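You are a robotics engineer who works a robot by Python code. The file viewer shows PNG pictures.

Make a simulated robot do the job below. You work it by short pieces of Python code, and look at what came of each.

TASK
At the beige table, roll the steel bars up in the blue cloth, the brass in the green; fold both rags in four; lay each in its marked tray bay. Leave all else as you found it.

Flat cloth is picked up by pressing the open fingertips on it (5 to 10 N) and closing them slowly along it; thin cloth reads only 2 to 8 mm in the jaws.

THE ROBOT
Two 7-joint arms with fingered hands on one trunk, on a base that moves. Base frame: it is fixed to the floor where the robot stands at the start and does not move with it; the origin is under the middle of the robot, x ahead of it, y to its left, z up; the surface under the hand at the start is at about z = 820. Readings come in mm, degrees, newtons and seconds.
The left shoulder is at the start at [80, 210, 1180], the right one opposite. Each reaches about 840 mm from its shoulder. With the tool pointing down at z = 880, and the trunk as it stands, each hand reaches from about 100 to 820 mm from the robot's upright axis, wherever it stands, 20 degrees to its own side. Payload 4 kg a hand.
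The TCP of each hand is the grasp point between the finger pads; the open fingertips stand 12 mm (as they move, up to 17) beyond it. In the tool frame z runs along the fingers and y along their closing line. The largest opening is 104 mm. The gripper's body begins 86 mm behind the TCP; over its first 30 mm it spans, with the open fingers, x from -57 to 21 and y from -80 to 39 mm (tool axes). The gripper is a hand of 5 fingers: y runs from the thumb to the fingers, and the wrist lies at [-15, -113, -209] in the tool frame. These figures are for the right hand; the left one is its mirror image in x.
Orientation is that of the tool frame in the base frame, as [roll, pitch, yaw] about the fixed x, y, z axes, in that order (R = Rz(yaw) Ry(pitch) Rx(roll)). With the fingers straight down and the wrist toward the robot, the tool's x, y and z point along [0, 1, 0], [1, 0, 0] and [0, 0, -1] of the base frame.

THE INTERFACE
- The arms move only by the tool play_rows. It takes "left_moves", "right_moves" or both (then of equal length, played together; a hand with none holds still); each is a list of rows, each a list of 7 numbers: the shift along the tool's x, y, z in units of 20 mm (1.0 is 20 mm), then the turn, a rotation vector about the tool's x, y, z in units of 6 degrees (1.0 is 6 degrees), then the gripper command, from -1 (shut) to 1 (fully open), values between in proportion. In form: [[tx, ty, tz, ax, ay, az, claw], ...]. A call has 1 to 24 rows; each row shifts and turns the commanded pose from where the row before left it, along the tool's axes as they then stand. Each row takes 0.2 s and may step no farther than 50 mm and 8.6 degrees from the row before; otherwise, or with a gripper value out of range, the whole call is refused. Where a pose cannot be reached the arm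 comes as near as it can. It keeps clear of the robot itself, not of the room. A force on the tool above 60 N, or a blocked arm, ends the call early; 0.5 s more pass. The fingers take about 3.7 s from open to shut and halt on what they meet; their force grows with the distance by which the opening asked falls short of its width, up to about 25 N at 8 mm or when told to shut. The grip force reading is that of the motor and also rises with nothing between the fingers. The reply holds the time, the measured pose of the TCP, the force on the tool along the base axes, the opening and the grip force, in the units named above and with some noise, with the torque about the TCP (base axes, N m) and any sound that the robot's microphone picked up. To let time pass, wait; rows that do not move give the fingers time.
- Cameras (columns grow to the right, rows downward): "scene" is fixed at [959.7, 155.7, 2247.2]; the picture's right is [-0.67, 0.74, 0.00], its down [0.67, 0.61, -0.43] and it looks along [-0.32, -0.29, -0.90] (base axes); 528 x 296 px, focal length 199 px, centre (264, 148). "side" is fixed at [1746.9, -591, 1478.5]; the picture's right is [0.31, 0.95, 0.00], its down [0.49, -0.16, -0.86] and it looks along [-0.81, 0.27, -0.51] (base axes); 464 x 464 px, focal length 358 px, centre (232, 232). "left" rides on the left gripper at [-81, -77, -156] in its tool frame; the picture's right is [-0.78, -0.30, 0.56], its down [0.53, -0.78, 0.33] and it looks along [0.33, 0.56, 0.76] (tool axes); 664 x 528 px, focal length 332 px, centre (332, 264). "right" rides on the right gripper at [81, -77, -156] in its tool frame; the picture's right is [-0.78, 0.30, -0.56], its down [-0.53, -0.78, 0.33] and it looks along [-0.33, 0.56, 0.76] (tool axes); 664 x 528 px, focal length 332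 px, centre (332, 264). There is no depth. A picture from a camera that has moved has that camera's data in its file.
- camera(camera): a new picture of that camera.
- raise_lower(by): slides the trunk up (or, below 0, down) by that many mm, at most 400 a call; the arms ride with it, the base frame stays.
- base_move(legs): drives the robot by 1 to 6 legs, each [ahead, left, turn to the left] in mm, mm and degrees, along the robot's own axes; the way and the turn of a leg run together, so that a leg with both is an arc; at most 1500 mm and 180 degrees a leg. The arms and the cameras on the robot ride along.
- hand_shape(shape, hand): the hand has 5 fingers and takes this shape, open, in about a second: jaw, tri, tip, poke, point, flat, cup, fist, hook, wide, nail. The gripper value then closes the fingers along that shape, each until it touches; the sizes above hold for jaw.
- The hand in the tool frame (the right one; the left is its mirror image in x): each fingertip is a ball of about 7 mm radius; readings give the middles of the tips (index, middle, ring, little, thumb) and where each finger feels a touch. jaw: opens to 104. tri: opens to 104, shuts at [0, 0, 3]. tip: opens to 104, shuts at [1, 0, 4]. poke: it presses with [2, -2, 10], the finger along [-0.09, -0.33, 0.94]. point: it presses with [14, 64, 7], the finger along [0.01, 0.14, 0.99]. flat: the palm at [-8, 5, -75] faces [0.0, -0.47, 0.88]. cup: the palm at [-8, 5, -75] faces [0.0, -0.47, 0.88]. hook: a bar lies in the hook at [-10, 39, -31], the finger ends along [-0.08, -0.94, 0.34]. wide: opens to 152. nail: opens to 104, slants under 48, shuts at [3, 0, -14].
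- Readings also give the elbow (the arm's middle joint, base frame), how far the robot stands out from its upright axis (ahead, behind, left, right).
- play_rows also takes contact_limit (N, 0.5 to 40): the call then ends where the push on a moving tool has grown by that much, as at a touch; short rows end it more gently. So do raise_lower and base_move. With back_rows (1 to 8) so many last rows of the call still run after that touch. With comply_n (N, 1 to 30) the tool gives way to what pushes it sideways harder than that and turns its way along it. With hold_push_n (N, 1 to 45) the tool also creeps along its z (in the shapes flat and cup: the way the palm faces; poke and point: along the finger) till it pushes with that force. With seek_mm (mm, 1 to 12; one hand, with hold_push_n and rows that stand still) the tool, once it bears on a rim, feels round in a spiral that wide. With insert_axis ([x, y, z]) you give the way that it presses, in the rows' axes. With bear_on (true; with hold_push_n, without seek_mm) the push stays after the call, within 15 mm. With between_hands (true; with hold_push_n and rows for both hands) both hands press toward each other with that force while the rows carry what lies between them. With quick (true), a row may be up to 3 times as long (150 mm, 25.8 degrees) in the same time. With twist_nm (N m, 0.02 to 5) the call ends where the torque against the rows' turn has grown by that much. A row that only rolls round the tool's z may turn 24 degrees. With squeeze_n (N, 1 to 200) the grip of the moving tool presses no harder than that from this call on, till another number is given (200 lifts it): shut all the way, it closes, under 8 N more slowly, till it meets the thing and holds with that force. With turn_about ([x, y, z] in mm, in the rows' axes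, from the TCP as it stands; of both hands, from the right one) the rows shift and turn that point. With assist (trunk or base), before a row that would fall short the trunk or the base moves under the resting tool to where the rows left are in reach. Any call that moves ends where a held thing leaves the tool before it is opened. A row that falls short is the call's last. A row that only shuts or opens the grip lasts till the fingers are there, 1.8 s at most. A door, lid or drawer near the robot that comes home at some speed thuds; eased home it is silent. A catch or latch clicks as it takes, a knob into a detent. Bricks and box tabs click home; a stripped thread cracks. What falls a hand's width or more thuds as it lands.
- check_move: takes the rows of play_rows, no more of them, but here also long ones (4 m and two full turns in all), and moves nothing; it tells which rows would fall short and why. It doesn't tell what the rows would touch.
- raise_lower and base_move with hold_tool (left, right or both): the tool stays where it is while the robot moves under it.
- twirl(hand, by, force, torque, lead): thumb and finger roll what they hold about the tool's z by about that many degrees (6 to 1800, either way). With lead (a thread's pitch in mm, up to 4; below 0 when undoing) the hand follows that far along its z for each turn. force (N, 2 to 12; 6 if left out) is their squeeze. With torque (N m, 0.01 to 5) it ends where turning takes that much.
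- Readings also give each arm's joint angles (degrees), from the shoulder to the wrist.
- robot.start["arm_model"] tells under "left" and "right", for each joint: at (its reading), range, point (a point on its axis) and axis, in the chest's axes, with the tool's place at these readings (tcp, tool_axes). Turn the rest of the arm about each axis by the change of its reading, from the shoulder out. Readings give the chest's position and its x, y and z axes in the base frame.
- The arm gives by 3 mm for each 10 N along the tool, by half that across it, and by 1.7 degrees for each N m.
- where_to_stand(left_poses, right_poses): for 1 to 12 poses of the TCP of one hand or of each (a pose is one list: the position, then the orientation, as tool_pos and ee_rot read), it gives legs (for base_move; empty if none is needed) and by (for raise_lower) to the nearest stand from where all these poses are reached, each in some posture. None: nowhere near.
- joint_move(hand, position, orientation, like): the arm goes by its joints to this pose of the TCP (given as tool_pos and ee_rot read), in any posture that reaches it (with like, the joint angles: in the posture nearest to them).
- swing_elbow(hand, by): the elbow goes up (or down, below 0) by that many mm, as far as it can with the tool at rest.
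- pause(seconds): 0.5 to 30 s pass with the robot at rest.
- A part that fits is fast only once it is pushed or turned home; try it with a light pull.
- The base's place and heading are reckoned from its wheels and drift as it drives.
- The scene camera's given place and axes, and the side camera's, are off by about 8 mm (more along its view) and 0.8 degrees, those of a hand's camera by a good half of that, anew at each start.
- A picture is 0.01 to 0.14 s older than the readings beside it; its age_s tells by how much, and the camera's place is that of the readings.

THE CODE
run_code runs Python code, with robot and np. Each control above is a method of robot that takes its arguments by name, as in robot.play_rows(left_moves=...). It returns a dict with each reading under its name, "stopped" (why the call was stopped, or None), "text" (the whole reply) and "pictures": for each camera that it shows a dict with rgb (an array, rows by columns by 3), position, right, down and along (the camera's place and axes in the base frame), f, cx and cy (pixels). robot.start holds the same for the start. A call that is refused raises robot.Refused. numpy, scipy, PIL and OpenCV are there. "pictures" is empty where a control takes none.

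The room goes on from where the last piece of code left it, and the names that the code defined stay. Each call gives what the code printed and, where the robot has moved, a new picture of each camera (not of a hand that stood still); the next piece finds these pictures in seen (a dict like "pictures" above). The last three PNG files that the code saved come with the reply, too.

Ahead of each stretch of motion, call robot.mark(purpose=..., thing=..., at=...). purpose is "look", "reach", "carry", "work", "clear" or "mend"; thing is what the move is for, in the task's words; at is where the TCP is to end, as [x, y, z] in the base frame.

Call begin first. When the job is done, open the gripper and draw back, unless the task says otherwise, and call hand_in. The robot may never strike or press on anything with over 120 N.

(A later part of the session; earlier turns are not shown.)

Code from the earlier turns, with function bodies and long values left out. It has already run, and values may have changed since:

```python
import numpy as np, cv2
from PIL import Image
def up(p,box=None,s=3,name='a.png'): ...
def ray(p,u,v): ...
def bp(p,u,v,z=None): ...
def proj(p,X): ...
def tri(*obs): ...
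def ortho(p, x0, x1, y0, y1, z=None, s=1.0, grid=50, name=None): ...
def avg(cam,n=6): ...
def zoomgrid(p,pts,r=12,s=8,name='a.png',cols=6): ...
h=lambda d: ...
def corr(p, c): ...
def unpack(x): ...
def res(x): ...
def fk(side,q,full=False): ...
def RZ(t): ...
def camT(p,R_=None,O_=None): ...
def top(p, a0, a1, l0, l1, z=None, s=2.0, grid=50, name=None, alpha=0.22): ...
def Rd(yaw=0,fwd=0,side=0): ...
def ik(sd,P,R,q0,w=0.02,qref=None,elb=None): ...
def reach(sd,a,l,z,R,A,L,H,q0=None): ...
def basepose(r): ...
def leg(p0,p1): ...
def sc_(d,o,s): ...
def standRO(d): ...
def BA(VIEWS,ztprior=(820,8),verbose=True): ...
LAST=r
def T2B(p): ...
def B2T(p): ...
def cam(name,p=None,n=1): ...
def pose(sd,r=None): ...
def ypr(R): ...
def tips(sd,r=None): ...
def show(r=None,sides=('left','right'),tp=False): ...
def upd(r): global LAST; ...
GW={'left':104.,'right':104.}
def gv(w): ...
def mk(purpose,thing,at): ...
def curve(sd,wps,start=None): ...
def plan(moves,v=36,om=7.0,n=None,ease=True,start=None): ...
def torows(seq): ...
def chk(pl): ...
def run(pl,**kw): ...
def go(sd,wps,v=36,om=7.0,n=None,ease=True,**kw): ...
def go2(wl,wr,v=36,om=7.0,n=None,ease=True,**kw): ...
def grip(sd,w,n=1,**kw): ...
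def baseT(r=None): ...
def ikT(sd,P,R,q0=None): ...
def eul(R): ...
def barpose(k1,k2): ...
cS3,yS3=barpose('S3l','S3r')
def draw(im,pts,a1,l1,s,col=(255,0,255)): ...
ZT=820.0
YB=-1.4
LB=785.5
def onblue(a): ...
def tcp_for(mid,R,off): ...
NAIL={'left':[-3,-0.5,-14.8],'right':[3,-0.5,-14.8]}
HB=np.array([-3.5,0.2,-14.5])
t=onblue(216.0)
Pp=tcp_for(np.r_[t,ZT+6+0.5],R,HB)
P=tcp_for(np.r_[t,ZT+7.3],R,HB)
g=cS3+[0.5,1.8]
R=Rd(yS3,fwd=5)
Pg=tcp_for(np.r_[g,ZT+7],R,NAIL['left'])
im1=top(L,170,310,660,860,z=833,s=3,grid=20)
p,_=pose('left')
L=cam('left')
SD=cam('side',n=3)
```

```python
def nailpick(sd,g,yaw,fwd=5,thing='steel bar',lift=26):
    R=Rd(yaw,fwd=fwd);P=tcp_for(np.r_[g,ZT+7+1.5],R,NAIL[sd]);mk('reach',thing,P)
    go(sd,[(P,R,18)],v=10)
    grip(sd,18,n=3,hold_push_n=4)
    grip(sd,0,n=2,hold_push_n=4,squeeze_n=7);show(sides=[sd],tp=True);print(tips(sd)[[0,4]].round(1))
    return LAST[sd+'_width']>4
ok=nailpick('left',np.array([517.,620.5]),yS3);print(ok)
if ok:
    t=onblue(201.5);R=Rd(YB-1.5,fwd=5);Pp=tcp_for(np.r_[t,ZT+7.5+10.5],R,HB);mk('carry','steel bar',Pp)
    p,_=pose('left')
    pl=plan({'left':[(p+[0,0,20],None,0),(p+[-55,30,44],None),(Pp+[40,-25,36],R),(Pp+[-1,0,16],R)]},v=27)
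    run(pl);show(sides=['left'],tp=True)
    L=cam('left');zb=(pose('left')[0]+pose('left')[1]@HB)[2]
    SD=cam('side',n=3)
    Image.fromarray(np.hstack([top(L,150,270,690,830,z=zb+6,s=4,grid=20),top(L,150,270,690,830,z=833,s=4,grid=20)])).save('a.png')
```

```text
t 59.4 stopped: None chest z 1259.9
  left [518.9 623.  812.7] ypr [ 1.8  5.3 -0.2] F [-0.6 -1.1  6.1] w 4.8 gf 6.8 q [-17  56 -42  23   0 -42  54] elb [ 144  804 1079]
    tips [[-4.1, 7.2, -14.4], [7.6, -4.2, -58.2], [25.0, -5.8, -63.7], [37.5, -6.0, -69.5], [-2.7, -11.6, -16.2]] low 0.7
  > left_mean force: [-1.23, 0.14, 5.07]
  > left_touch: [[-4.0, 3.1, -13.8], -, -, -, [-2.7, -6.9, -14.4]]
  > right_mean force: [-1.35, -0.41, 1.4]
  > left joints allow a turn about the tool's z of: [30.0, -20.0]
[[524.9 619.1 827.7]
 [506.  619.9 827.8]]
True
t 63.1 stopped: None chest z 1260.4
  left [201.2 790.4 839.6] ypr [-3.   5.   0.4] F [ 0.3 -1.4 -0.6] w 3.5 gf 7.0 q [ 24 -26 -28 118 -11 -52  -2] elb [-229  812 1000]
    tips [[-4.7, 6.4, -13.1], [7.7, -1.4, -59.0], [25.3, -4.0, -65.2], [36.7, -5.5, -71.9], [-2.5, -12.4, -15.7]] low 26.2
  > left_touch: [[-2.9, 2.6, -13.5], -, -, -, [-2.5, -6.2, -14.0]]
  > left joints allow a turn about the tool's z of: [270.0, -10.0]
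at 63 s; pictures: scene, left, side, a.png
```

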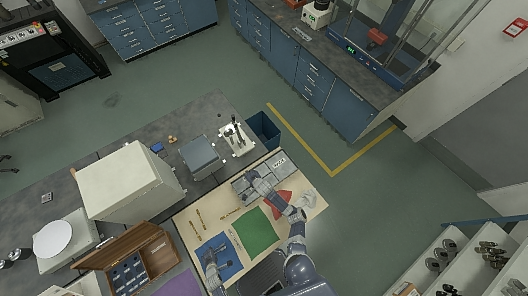

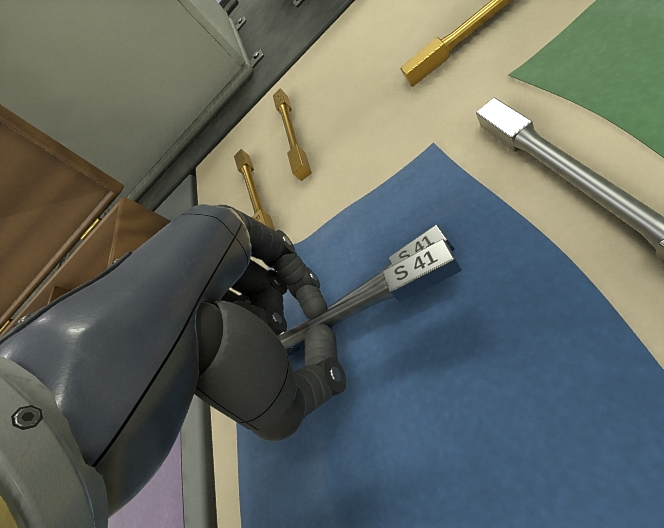

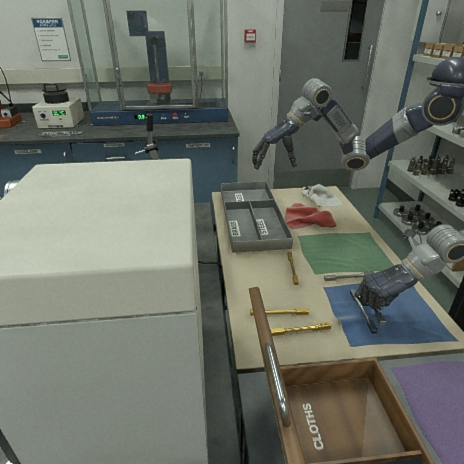

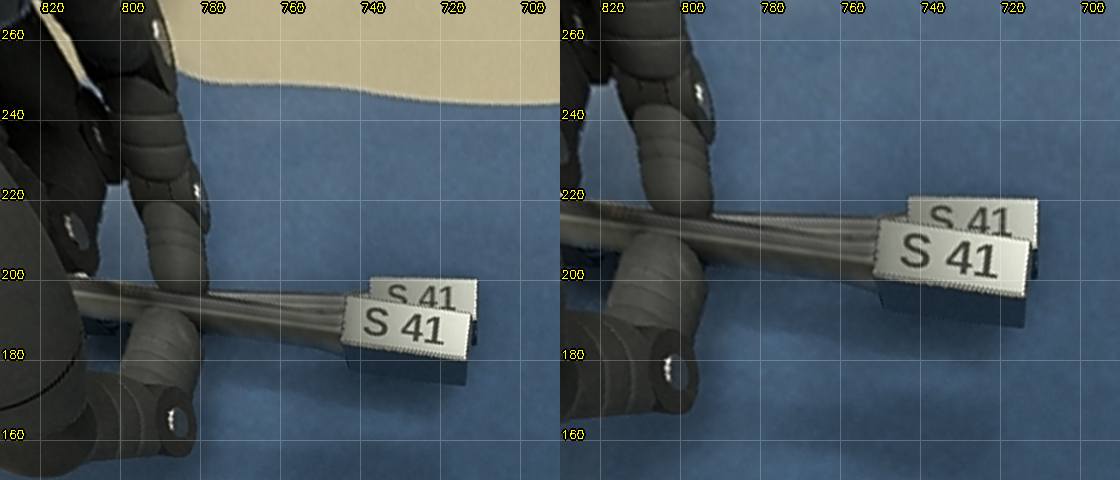

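```python
HB=np.array([-3,-2.2,-14.])
t=onblue(201.3)+[0,0.5];R=Rd(-2.2,fwd=5,side=-5);Pp=tcp_for(np.r_[t,837.5],R,HB);mk('carry','steel bar',Pp)
go('left',[(Pp,R,0)],n=5,contact_limit=6);show(sides=['left'],tp=True);print(tips('left')[[0,4]].round(1))
L=cam('left');zb=(pose('left')[0]+pose('left')[1]@HB)[2];print(zb)
SD=cam('side',n=3)
Image.fromarray(np.hstack([top(L,150,270,690,830,z=zb+6,s=4,grid=20),top(L,150,270,690,830,z=833,s=4,grid=20)])).save('a.png')
up(SD,(330,270,410,350),8,'b.png')
```

```text
t 64.6 stopped: None chest z 1260.4
  left [204.6 787.  823.1] ypr [-2.1  5.  -5.3] F [-1.6  1.1  1.6] w 3.2 gf 6.4 q [ 24 -26 -23 114  -1 -49  -6] elb [-226  814  998]
    tips [[-4.1, 6.6, -14.2], [7.7, -1.4, -59.0], [25.3, -4.0, -65.2], [36.7, -5.5, -71.9], [-2.7, -12.5, -14.6]] low 9.7
  > left_touch: [[-4.2, 2.4, -12.7], -, -, -, [-2.9, -5.8, -14.1]]
  > left joints allow a turn about the tool's z of: [270.0, -10.0]
[[209.8 784.  838.1]
 [190.8 786.1 836.7]]
837.073288197193
at 65 s; pictures: scene, left, side, a.png, b.png
```

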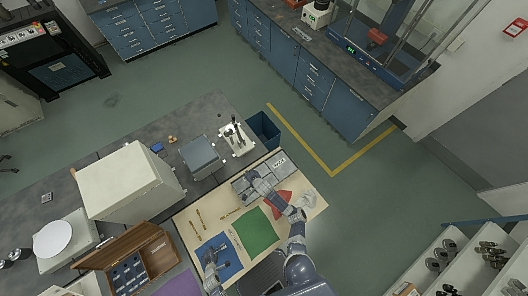

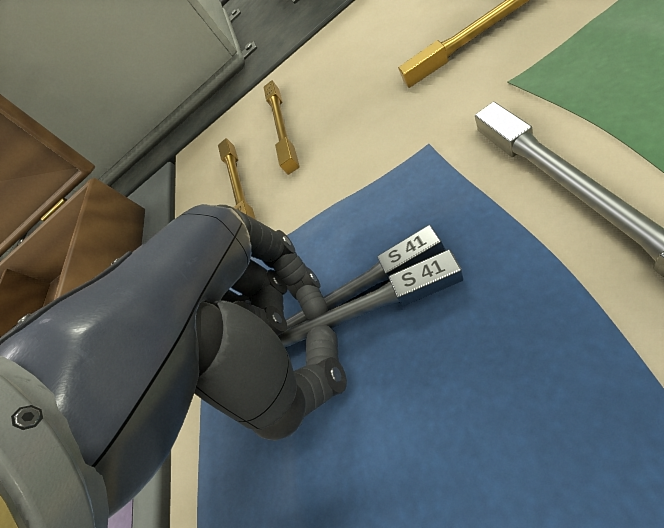

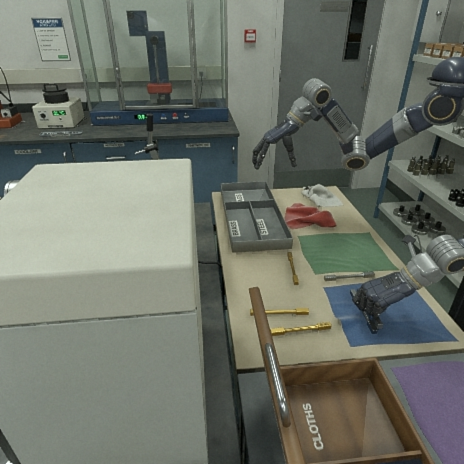

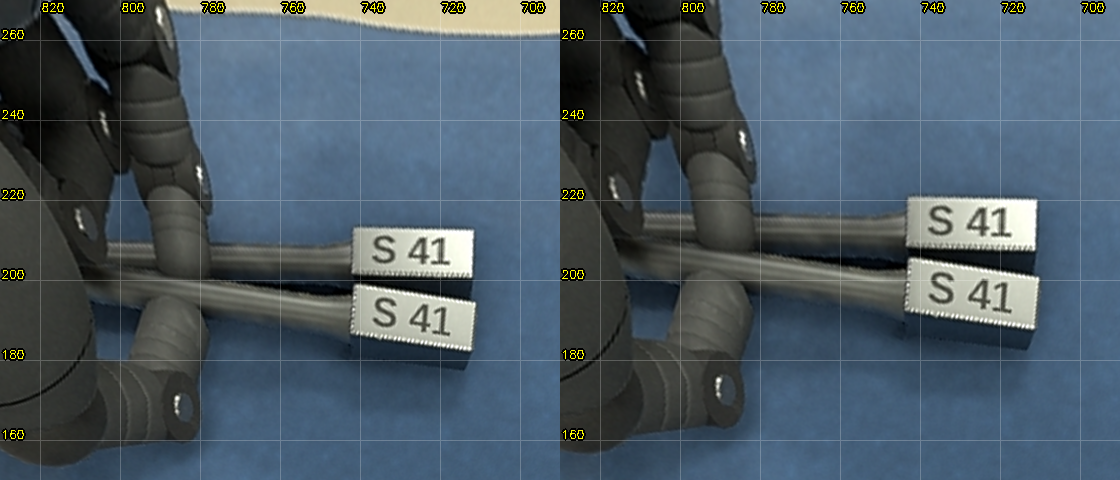

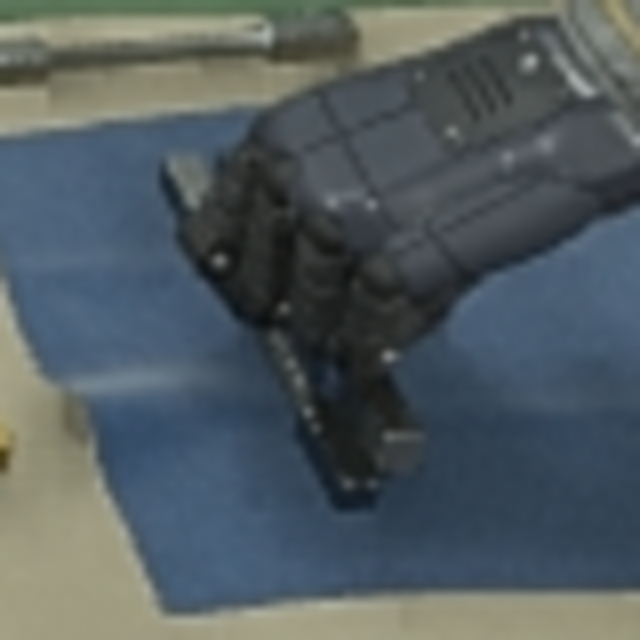

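```python
R=Rd(0.6,fwd=5,side=-3);Pp=tcp_for(np.r_[t+[-0.2,0],836.0],R,HB)
go('left',[(Pp,R,0)],n=3);show(sides=['left'],tp=True)
L=cam('left');im1=top(L,150,270,690,830,z=833,s=4,grid=20)
mk('clear','steel bar',Pp)
grip('left',20,n=2);show(sides=['left'],tp=True)
L=cam('left');SD=cam('side',n=3)
Image.fromarray(np.hstack([im1,top(L,150,270,690,830,z=833,s=4,grid=20)])).save('a.png')
up(SD,(330,270,410,350),6,'b.png')
```

```text
t 65.5 stopped: None chest z 1259.7
  left [204.4 788.2 822.4] ypr [ 0.5  4.7 -2.9] F [-0.1 -0.6  1.8] w 3.5 gf 6.8 q [ 27 -27 -28 114  -9 -48  -1] elb [-227  805 1000]
    tips [[-4.1, 6.6, -14.2], [7.7, -1.4, -59.0], [25.3, -4.0, -65.2], [36.7, -5.5, -71.9], [-3.9, -12.5, -15.1]] low 9.6
  > left_touch: [[-4.1, 4.1, -12.0], -, -, -, [-4.8, -6.2, -14.6]]
  > left joints allow a turn about the tool's z of: [280.0, 0.0]
t 67.2 stopped: None chest z 1259.7
  left [204.6 788.3 823. ] ypr [ 0.4  4.8 -2.9] F [-0.4 -0.9  2.9] w 23.4 gf 0.1 q [ 27 -27 -28 114  -9 -48  -1] elb [-227  805 1000]
    tips [[-1.7, 19.3, -12.7], [8.2, -3.3, -46.8], [25.5, -7.0, -55.8], [35.8, -8.2, -62.2], [-1.9, -18.9, -15.0]] low 9.4
  > left_mean force: [-0.41, 0.16, 2.02]
  > left_touch: [[-4.2, 21.4, -6.5], -, -, -, -]
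  > right_mean force: [-0.69, -1.54, 1.15]
  > left joints allow a turn about the tool's z of: [280.0, 0.0]
at 67 s; pictures: scene, left, side, a.png, b.png
```

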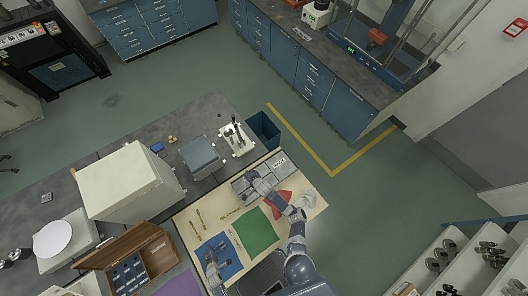

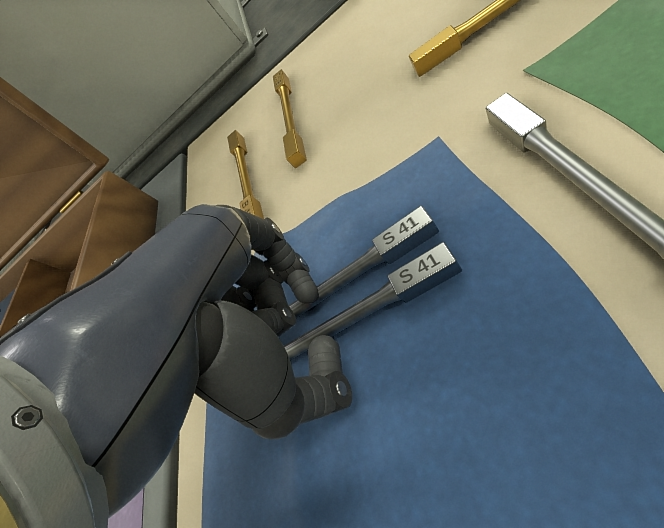

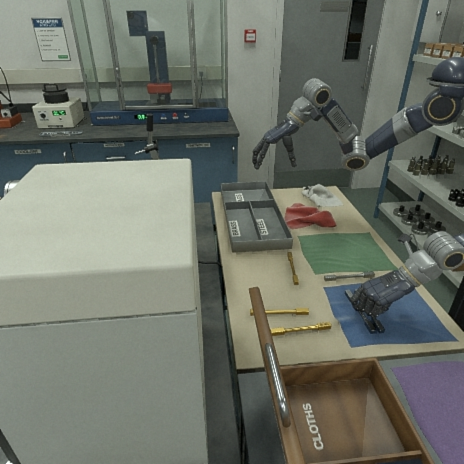

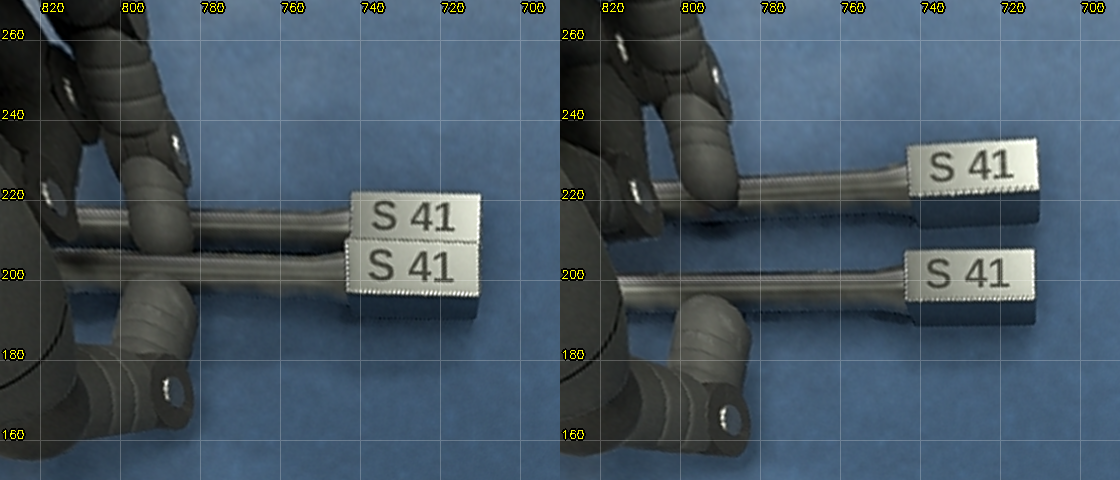

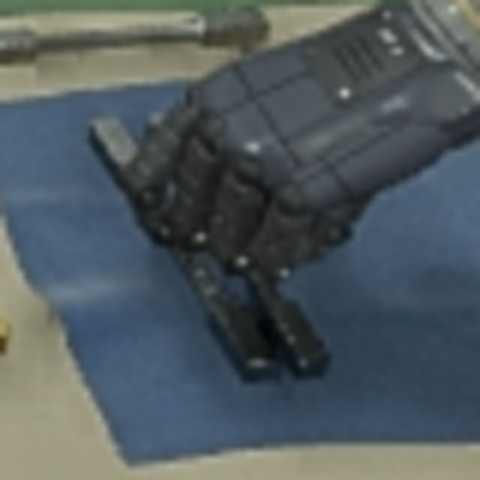

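```python
print(bp(L,514,114,832).round(1))
g=np.array([197.5,646.]);R=Rd(-89,fwd=5);Pg=tcp_for(np.r_[g,ZT+7],R,NAIL['left']);mk('reach','steel bar',Pg)
p,R0=pose('left')
pl=plan({'left':[(p+[0,0,18],None,20),(p+[0,-55,45],Rd(-35,fwd=5)),(Pg+[0,8,48],Rd(-84,fwd=5)),(Pg+[0,0,24],R,19)]},v=36,om=7.5)
chk(pl);run(pl);show(sides=['left'],tp=True)
L=cam('left');SD=cam('side',n=3)
Image.fromarray(np.hstack([top(L,100,300,580,720,z=832,s=3,grid=20),top(SD,100,300,580,900,z=827,s=3,grid=20)])).save('a.png')
```

```text
[255.1 646.7 832. ]
check(14 rows): every row is in reach
left fingertips at the last pose, as now bent (base frame): [[1072.0, 0.0, 850.0], [1096.0, -15.0, 882.0], [1096.0, -32.0, 891.0], [1096.0, -43.0, 896.0], [1108.0, -7.0, 849.0]]
t 70.4 stopped: None chest z 1259.7
  left [201.1 644.5 835.2] ypr [-89.    4.8   0. ] F [ 0.  -0.5  2.2] w 20.2 gf 0.0 q [  8   9 -26  93  43 -84 -68] elb [-63 876 961]
    tips [[-2.4, 16.5, -12.4], [8.2, -3.3, -46.8], [25.5, -7.0, -55.8], [35.8, -8.2, -62.2], [-1.9, -18.9, -15.0]] low 21.6
  > left joints allow a turn about the tool's z of: [160.0, -150.0]
at 70 s; pictures: scene, left, side, a.png
```

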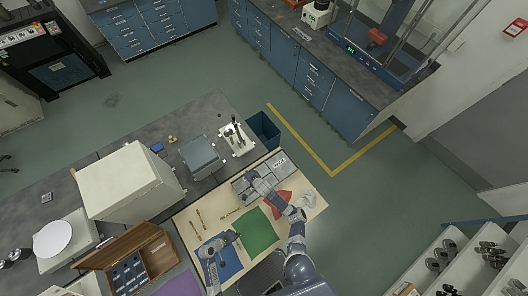

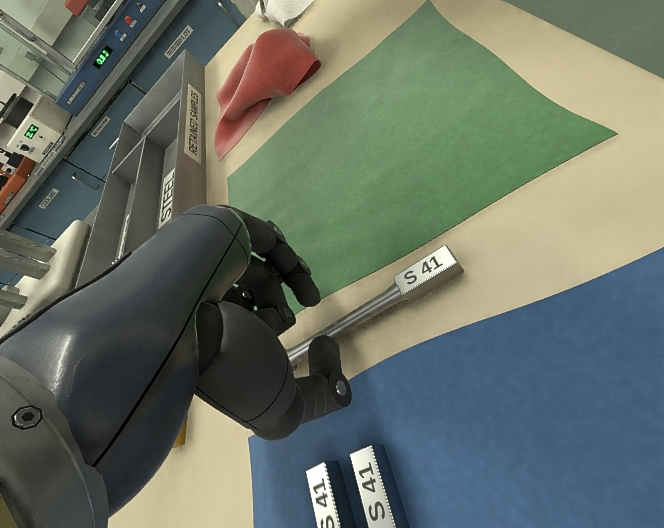

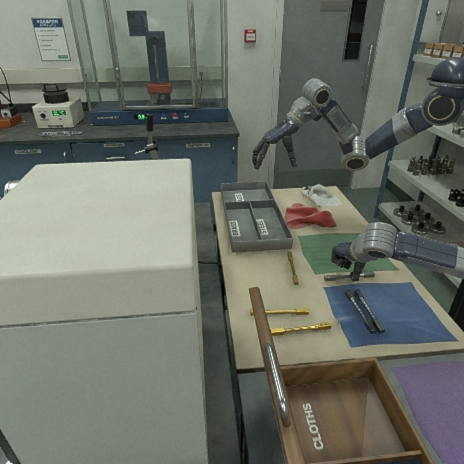

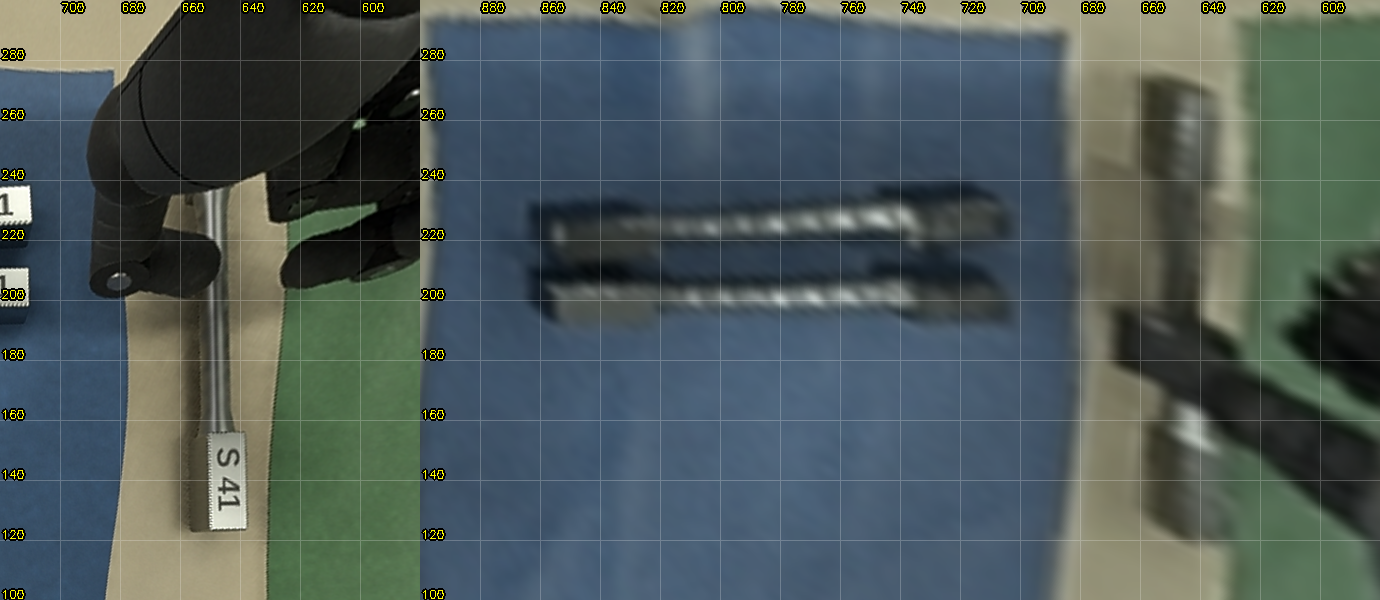

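```python
ok=nailpick('left',np.array([197.0,645.5]),-88.8);print(ok)
if ok:
    HB=np.array([-3,-1,-14.])
    t=onblue(168.0);R=Rd(-1,fwd=7);Pp=tcp_for(np.r_[t,ZT+7.3],R,HB);mk('carry','steel bar',Pp)
    p,_=pose('left')
    pl=plan({'left':[(p+[0,0,22],None,0),(p+[-20,45,42],Rd(-60,fwd=5)),(Pp+[0,-12,38],Rd(-8,fwd=6)),(Pp+[0,0,15],R)]},v=25,om=6.5)
    chk(pl);run(pl);show(sides=['left'],tp=True)
    L=cam('left');zb=(pose('left')[0]+pose('left')[1]@HB)[2]
    Image.fromarray(np.hstack([top(L,130,250,690,830,z=zb+6,s=4,grid=20),top(L,130,250,690,830,z=833,s=4,grid=20)])).save('a.png')
```

```text
t 74.7 stopped: None chest z 1259.7
  left [200.6 643.7 813.4] ypr [-88.4   5.1   0.3] F [-0.8 -0.9  2.7] w 4.2 gf 6.9 q [  8   7 -26  90  42 -81 -70] elb [-71 875 960]
    tips [[-3.6, 6.7, -14.6], [8.1, -3.1, -58.6], [25.2, -6.2, -64.8], [35.4, -6.4, -68.4], [-2.6, -12.6, -16.8]] low 1.5
  > left_mean force: [-0.84, 1.07, 3.28]
  > left_touch: [[-4.3, 2.1, -14.4], -, -, -, [-3.2, -5.7, -14.2]]
  > right_mean force: [-0.67, -1.57, 1.12]
  > left joints allow a turn about the tool's z of: [150.0, -160.0]
[[197.1 638.3 828.5]
 [197.5 657.7 829. ]]
True
check(16 rows): every row is in reach
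left fingertips at the last pose, as now bent (base frame): [[1231.0, -10.0, 842.0], [1246.0, 2.0, 885.0], [1264.0, 2.0, 891.0], [1275.0, 1.0, 895.0], [1237.0, 8.0, 842.0]]
t 78.4 stopped: None chest z 1259.9
  left [170.7 788.1 828.2] ypr [-1.3  6.7 -0.2] F [-0.2 -1.5 -0.8] w 3.8 gf 6.9 q [ 24 -36 -25 119 -11 -42  -4] elb [-268  795 1029]
    tips [[-3.6, 6.7, -14.6], [7.8, -2.7, -58.8], [24.8, -4.6, -65.7], [36.7, -6.0, -70.5], [-3.5, -11.6, -14.6]] low 14.4
  > left_touch: [[-4.0, 2.4, -13.8], -, -, -, [-3.2, -5.8, -13.8]]
  > left joints allow a turn about the tool's z of: [120.0, 0.0]
at 78 s; pictures: scene, left, side, a.png
```

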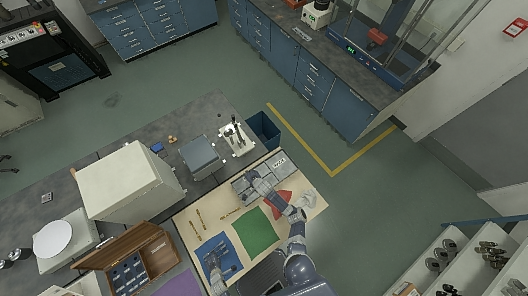

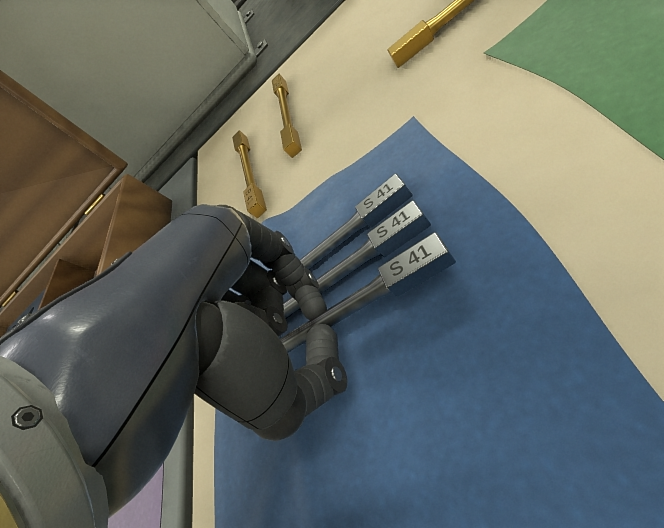

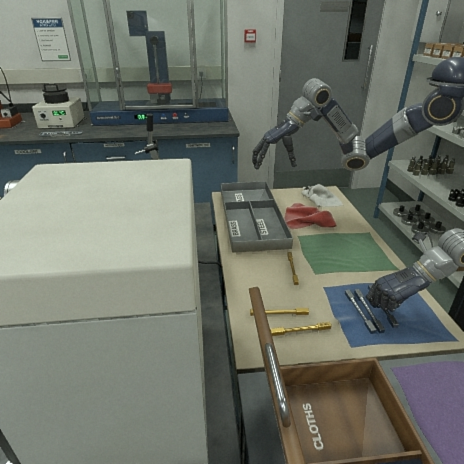

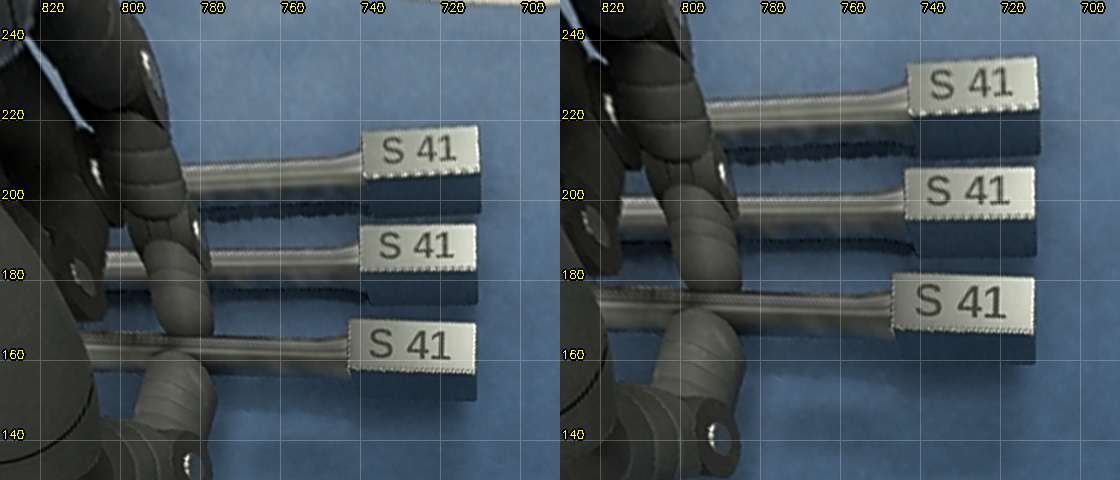

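```python
go('left',[(Pp+[0,0,0.8],R,0)],n=4,contact_limit=6)
mk('clear','steel bar',Pp+[20,0,45])
p,R=pose('left')
run({'left':[(p,R,0),(p+[-1.5,0,0.5],R,22),(p+[-3,0,1],R,22),(p+[-3,0,3],R,22)]});show(sides=['left'],tp=True)
p,R=pose('left');Rg=Rd(YB)
go('left',[(p+[2,0,18],None,30),(np.array([198,LB,856.]),Rg,40)],v=16);show(sides=['left'])
if not LAST['stopped']:
    upd(robot.hand_shape(shape='tri',hand='left'));GW['left']=104;show(sides=['left'],tp=True)
L=cam('left');SD=cam('side',n=3)
Image.fromarray(np.hstack([top(L,130,310,660,860,z=833,s=3,grid=20),top(SD,130,310,660,910,z=827,s=3,grid=20)])).save('a.png')
```

```text
t 80.4 stopped: None chest z 1260.0
  left [167.6 789.5 816.8] ypr [-0.9  7.2  0.1] F [0.7 0.  0.6] w 22.7 gf 0.0 q [ 23 -37 -24 117 -12 -38  -3] elb [-272  798 1032]
    tips [[-2.4, 19.0, -12.4], [9.8, -3.5, -47.4], [25.0, -7.2, -56.2], [37.0, -7.6, -62.4], [-2.5, -18.9, -14.9]] low 2.2
  > left joints allow a turn about the tool's z of: [120.0, 0.0]
t 82.4 stopped: None chest z 1260.1
  left [198.2 784.5 856.1] ypr [-1.3 -0.1  0. ] F [-1.8  0.   1. ] w 39.0 gf 0.0 q [ 28 -22 -35 120 -14 -64   2] elb [-206  816  988]
  > left joints allow a turn about the tool's z of: [250.0, -120.0]
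t 83.3 stopped: None chest z 1260.1
  left [198.3 784.4 855.7] ypr [-1.3 -0.1  0. ] F [-1.4 -0.2  0.9] w 94.1 gf 0.1 q [ 28 -22 -35 120 -14 -64   2] elb [-206  816  988]
    tips [[-8.3, 58.0, 3.1], [8.7, 54.5, 3.3], [25.0, -7.2, -56.2], [36.4, -8.4, -62.3], [-1.7, -57.7, 1.7]] low 25.3
at 83 s; pictures: scene, left, side, a.png
```

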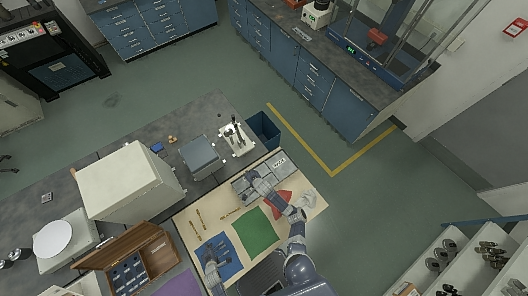

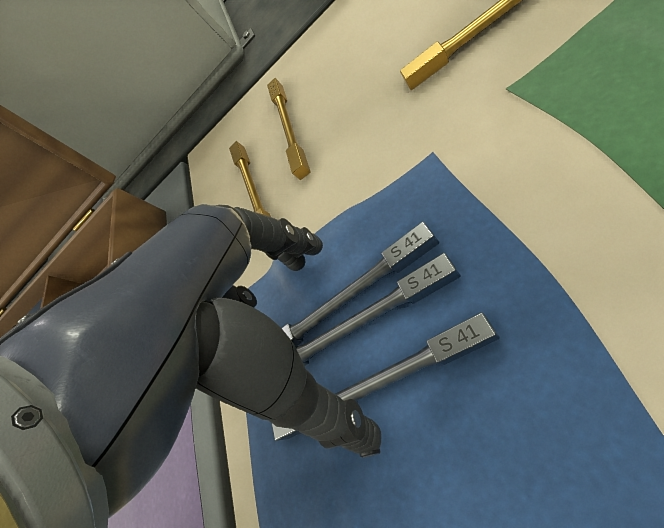

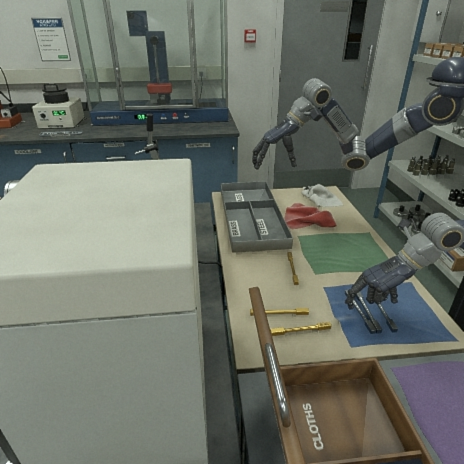

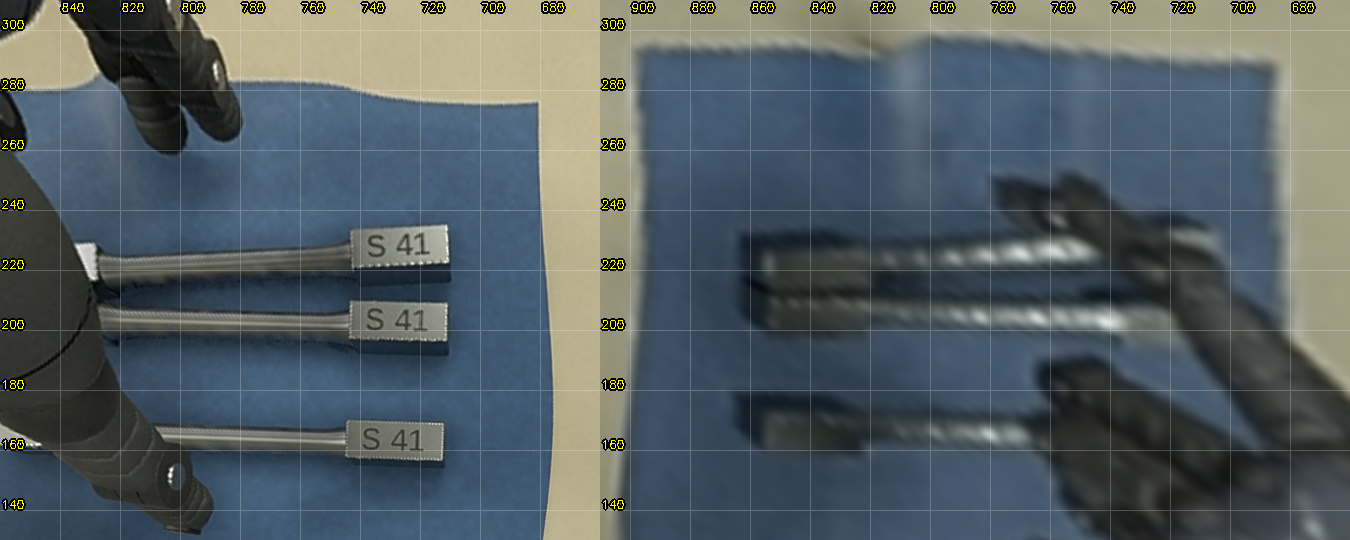

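```python
mk('work','steel bars',[204,LB,834])
Rg=Rd(YB);p,R=pose('left')
seq=[(p,R,104),(np.array([197,LB,848.]),Rg,92),(np.array([195.5,LB,840.]),Rg,86),(np.array([195,LB,835.5]),Rg,80),(np.array([195,LB,834.]),Rg,75)]
for k in range(1,11): seq.append((np.array([195+0.95*k,LB,834.]),Rg,75-4.6*k))
seq+=[seq[-1]]*2
run({'left':seq},squeeze_n=8);show(sides=['left'],tp=True)
L=cam('left');SD=cam('side',n=3)
Image.fromarray(np.hstack([top(L,130,310,660,860,z=833,s=3,grid=20),top(SD,130,310,660,910,z=827,s=3,grid=20)])).save('a.png')
```

```text
t 89.3 stopped: None chest z 1260.1
  left [204.4 785.1 834.5] ypr [-1.3 -0.  -0. ] F [-1.6 -1.7  3.7] w 30.1 gf 0.1 q [ 28 -22 -34 116 -13 -60   2] elb [-205  816  987]
    tips [[-8.9, 22.1, 3.8], [9.1, 21.7, 3.6], [25.0, -7.2, -56.2], [36.1, -7.8, -62.0], [-0.1, -23.9, 3.3]] low 3.7
  > left_mean force: [-0.81, 2.4, 3.32]
  > left_touch: [[-9.2, 16.3, 5.9], [8.9, 15.6, 5.6], -, -, [-0.7, -18.1, 5.6]]
  > right_mean force: [-1.26, -1.59, 2.12]
  > left joints allow a turn about the tool's z of: [240.0, -120.0]
at 89 s; pictures: scene, left, side, a.png
```

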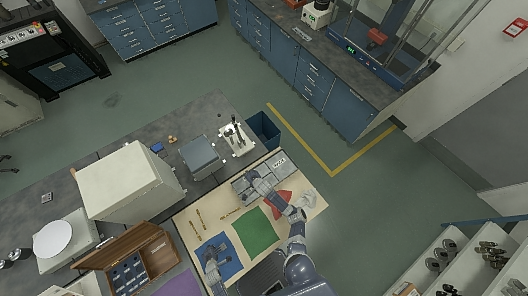

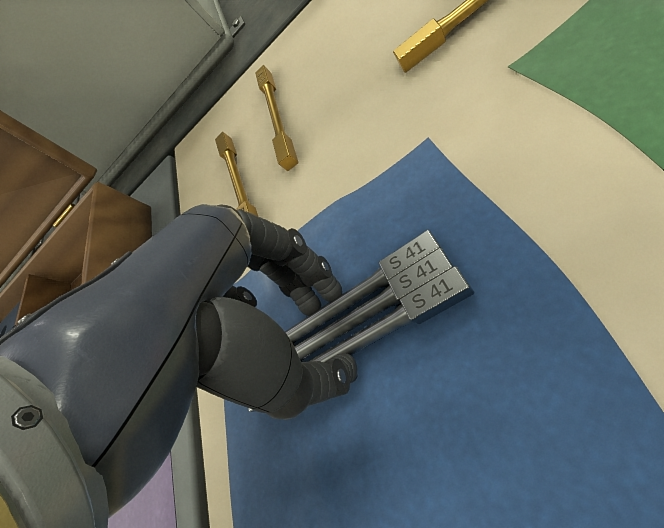

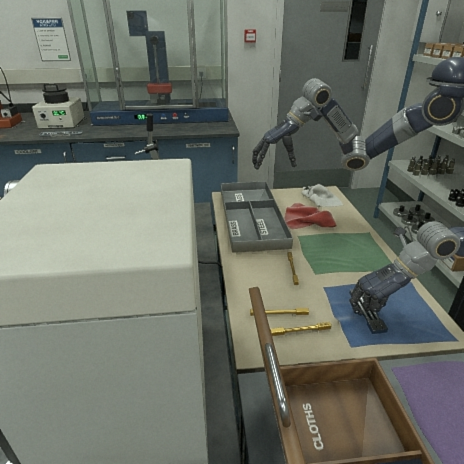

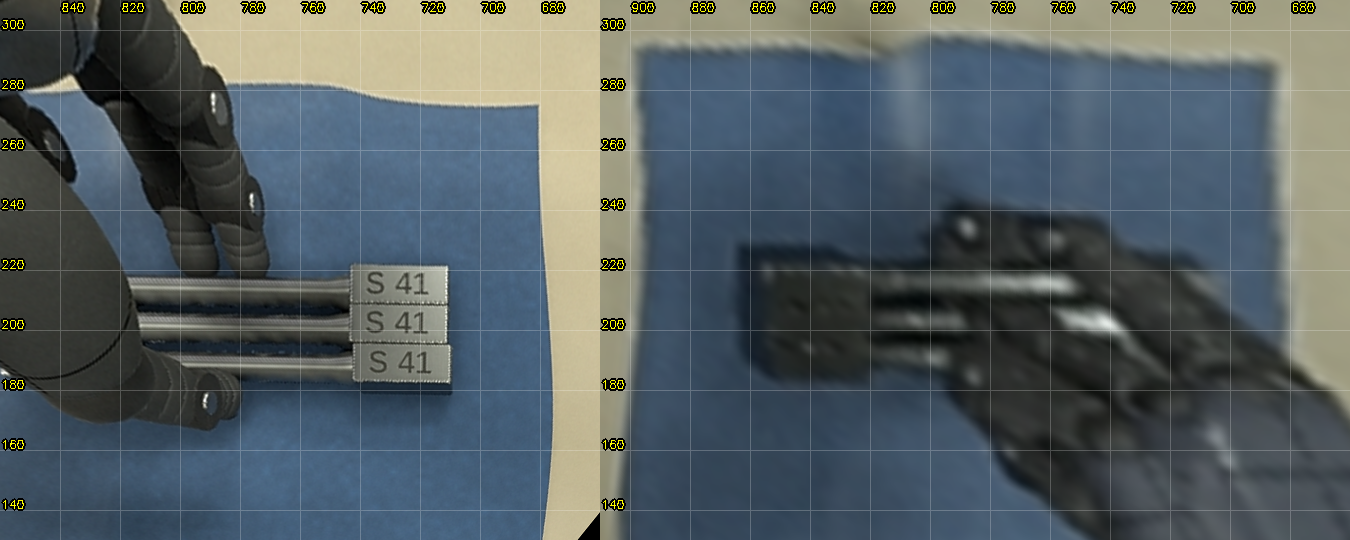

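```python
def RH(sd,yaw=20,lean=10,fwd=0,base=0):
    s=1 if sd=='right' else -1
    return Rd(base+s*yaw,fwd=fwd,side=s*lean)
mk('clear','steel bars',[215,800,868])
p,R=pose('left')
run({'left':[(p,R,30),(p+[0,0,0.5],R,60),(p+[0,0,2],R,60),(p+[0,0,9],R,60),(p+[4,5,24],R,60),(p+[10,15,36],R,60)]});show(sides=['left'])
upd(robot.hand_shape(shape='tip',hand='left'));upd(robot.hand_shape(shape='tip',hand='right'));GW.update(left=104,right=104)
show(tp=True)
PL=np.array([272,862,858.]);PR=np.array([268,708,858.])
mk('reach','blue cloth',PR)
pl=plan({'left':[(PL+[-10,0,22],RH('left',15,7,base=YB),28),(PL,RH('left',base=YB),28)],'right':[(PR+[5,-45,50],RH('right',18,8,base=YB),28),(PR,RH('right',base=YB),28)]},v=34)
for sd in pl: pl[sd]=[pl[sd][0]]+[(p,R,28) for p,R,w in pl[sd][1:]]
chk(pl);
```

```text
t 91.3 stopped: None chest z 1260.1
  left [214.3 800.6 870.4] ypr [-1.3 -0.1  0. ] F [ 1.4 -0.6 -0.2] w 60.8 gf 0.1 q [ 29 -17 -34 120 -10 -69   1] elb [-183  825  977]
  > left joints allow a turn about the tool's z of: [240.0, -60.0]
t 93.1 stopped: None chest z 1260.1
  left [214.4 800.  870.2] ypr [-1.3 -0.1  0. ] F [ 0.5 -1.1  0.4] w 97.6 gf 0.1 q [ 29 -16 -34 120 -10 -69   1] elb [-183  826  977]
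    tips [[-0.3, 57.7, 1.1], [8.6, -3.2, -46.2], [24.5, -6.6, -54.8], [36.9, -8.7, -62.2], [-0.9, -59.0, 1.0]] low 42.0
  right [ 371.7  375.5 1074.3] ypr [-0.8 -0.1  0.2] F [ 1.8 -0.7  2.4] w 103.4 gf 0.0 q [ 42  53 -40  99  33 -98  15] elb [  66  278 1067]
    tips [[0.9, 58.0, 3.4], [-8.5, -4.3, -41.6], [-24.8, -7.7, -49.6], [-37.4, -8.9, -56.4], [0.4, -58.9, 2.1]] low 243.8
check(14 rows): every row is in reach
left fingertips at the last pose, as now bent (base frame): [[1255.0, -168.0, 856.0], [1304.0, -126.0, 903.0], [1320.0, -133.0, 908.0], [1332.0, -140.0, 912.0], [1319.0, -70.0, 856.0]]
right fingertips at the last pose, as now bent (base frame): [[1147.0, -140.0, 855.0], [1122.0, -81.0, 899.0], [1104.0, -79.0, 904.0], [1091.0, -79.0, 910.0], [1132.0, -24.0, 856.0]]
at 93 s; pictures: scene, left, side
```

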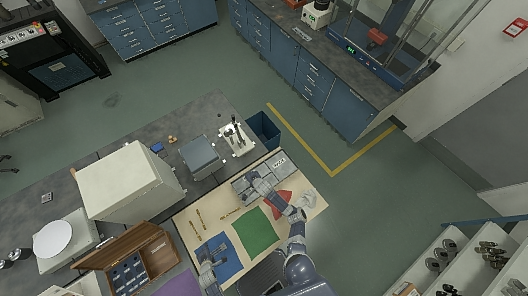

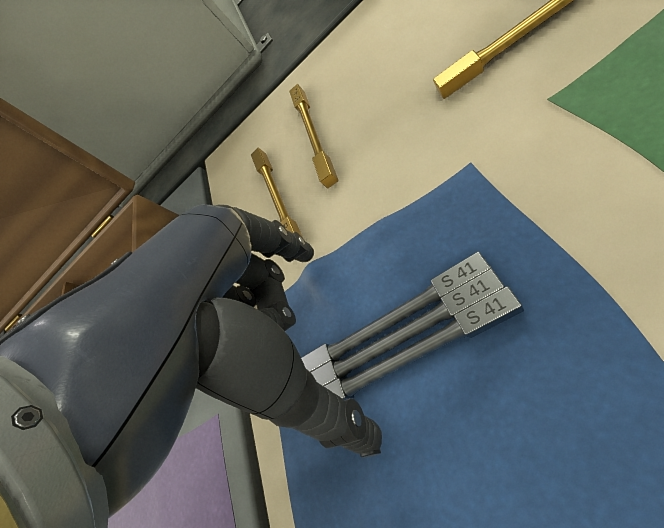

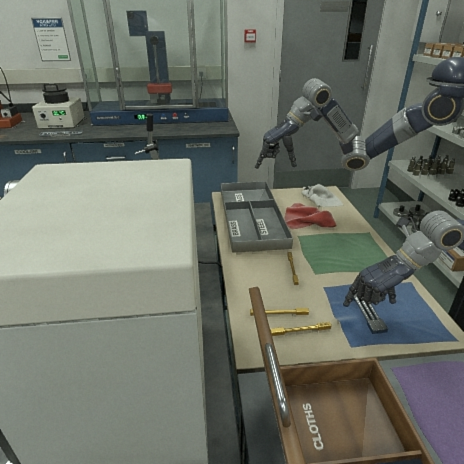

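```python
run(pl);show(tp=True)
L=cam('left');Rr=cam('right')
Image.fromarray(np.hstack([top(L,170,340,660,920,z=821,s=2.6,grid=20),top(Rr,170,340,660,920,z=821,s=2.6,grid=20)])).save('a.png')
```

```text
t 99.1 stopped: None chest z 1259.9
  left [271.1 862.4 858.7] ypr [-21.5   0.2 -10. ] F [-0.1 -1.6  2.1] w 25.0 gf 0.0 q [ 37   4 -20 102  31 -81 -33] elb [-89 871 959]
    tips [[-1.3, 21.2, 4.0], [8.6, -3.2, -46.2], [24.5, -6.6, -54.8], [36.5, -7.3, -62.1], [0.7, -22.3, 3.7]] low 27.9
  right [266.6 708.1 858.5] ypr [18.5 -0.1  9.8] F [0.1 0.1 1.9] w 24.6 gf 0.1 q [ 17  21 -66  95   7 -67  37] elb [ -3 396 977]
    tips [[-0.1, 20.7, 3.5], [-9.2, -4.2, -46.9], [-25.2, -7.1, -55.4], [-37.3, -8.4, -62.0], [-0.1, -21.2, 3.2]] low 28.0
  > left joints allow a turn about the tool's z of: [180.0, -100.0]
  > right joints allow a turn about the tool's z of: [140.0, -190.0]
at 99 s; pictures: scene, right, left, side, a.png
```

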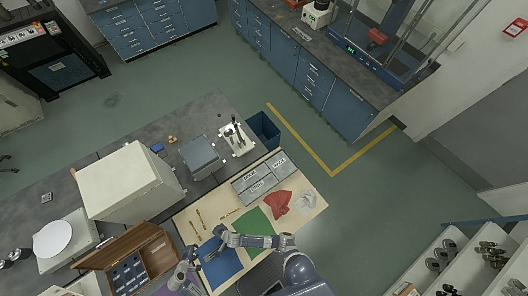

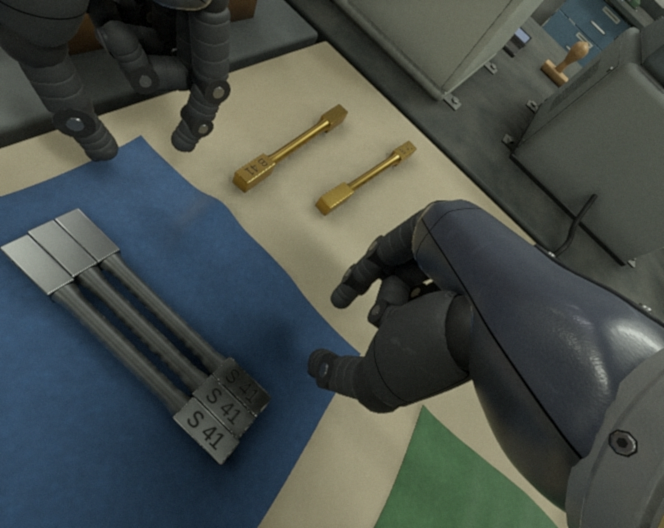

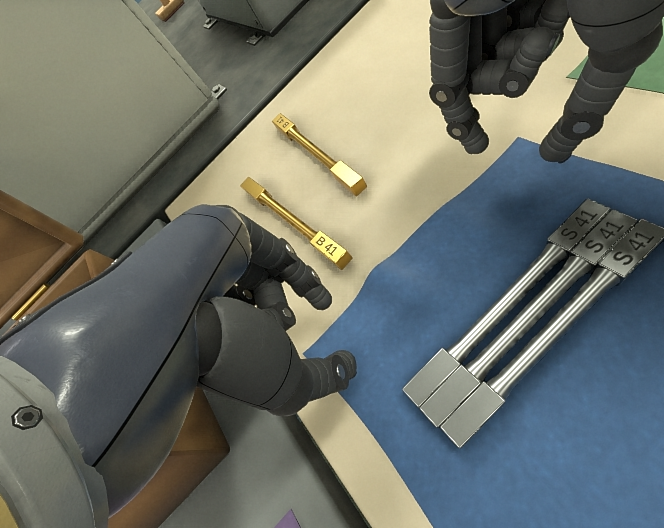

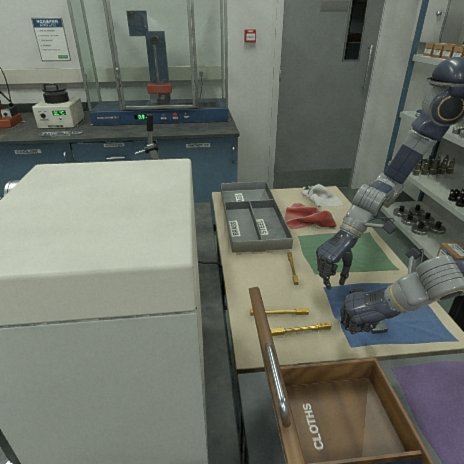

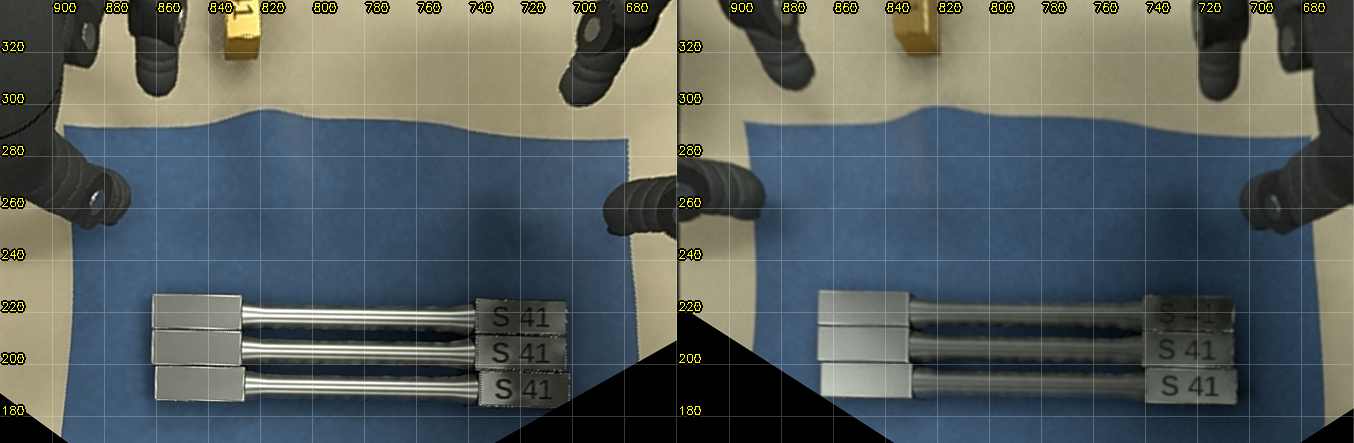

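```python
def pinch(targets,w0=28,anchor=0.,push=6,sq=12,zpre=832.5,n=8,thing='cloth',down=True):
    """targets {side:(xy,R)}; anchor=+1 keeps the thumb in place, -1 the index"""
    sds=list(targets)
    if down:
        mk('reach',thing,np.r_[targets[sds[0]][0],zpre-2])
        run(plan({sd:[(np.r_[xy,zpre],R,w0)] for sd,(xy,R) in targets.items()},v=11))
    mk('work',thing,np.r_[targets[sds[0]][0],zpre-2])
    rows={}
    for sd in sds:
        an=anchor[sd] if isinstance(anchor,dict) else anchor
        rw=[[0,0,0,0,0,0,gv(w0)]]*4
        for k in range(1,n+1): rw.append([0,-an*(w0/2)/n/20,0,0,0,0,gv(w0*(1-k/n))])
        rw+=[[0,0,0,0,0,0,-1]]*2;rows[sd+'_moves']=rw
    upd(robot.play_rows(**rows,hold_push_n=push,squeeze_n=sq))
    for sd in sds: GW[sd]=0
    show(sides=sds,tp=True)
pinch({'left':([270.5,861.],RH('left',base=YB)),'right':([266.,709.],RH('right',base=YB))},anchor=1,thing='blue cloth')
L=cam('left');Rr=cam('right')
Image.fromarray(np.hstack([top(L,170,340,660,920,z=821,s=2.6,grid=20),top(Rr,170,340,660,920,z=821,s=2.6,grid=20)])).save('a.png')
```

```text
t 103.6 stopped: None chest z 1260.2
  left [257.6 865.2 830.7] ypr [-21.6   0.2 -10. ] F [ 1.  -1.9  6.7] w 9.3 gf 11.5 q [ 38   0 -18 100  31 -77 -38] elb [-106  858  960]
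    tips [[-2.2, 8.3, 2.7], [8.3, -2.6, -59.2], [24.8, -3.7, -65.2], [36.9, -6.0, -70.1], [-0.6, -7.1, 0.6]] low 1.5
  right [252.8 706.  830.2] ypr [18.8  0.4 10.1] F [2.9 1.1 6.4] w 9.9 gf 12.0 q [ 22  15 -69  93   3 -62  34] elb [-34 399 969]
    tips [[1.1, 7.7, 2.0], [-8.4, -3.3, -57.5], [-24.8, -5.0, -65.9], [-37.1, -5.5, -69.8], [1.2, -7.4, 0.9]] low 1.5
  > left_mean force: [-2.29, -0.71, 7.46]
  > left_touch: [-, -, -, -, [4.8, -8.1, 10.5]]
  > right_mean force: [0.61, -3.1, 6.22]
  > right_touch: [-, -, -, -, [-4.8, -8.0, 9.8]]
  > left joints allow a turn about the tool's z of: [170.0, -110.0]
  > right joints allow a turn about the tool's z of: [150.0, -190.0]
at 104 s; pictures: scene, right, left, side, a.png
```

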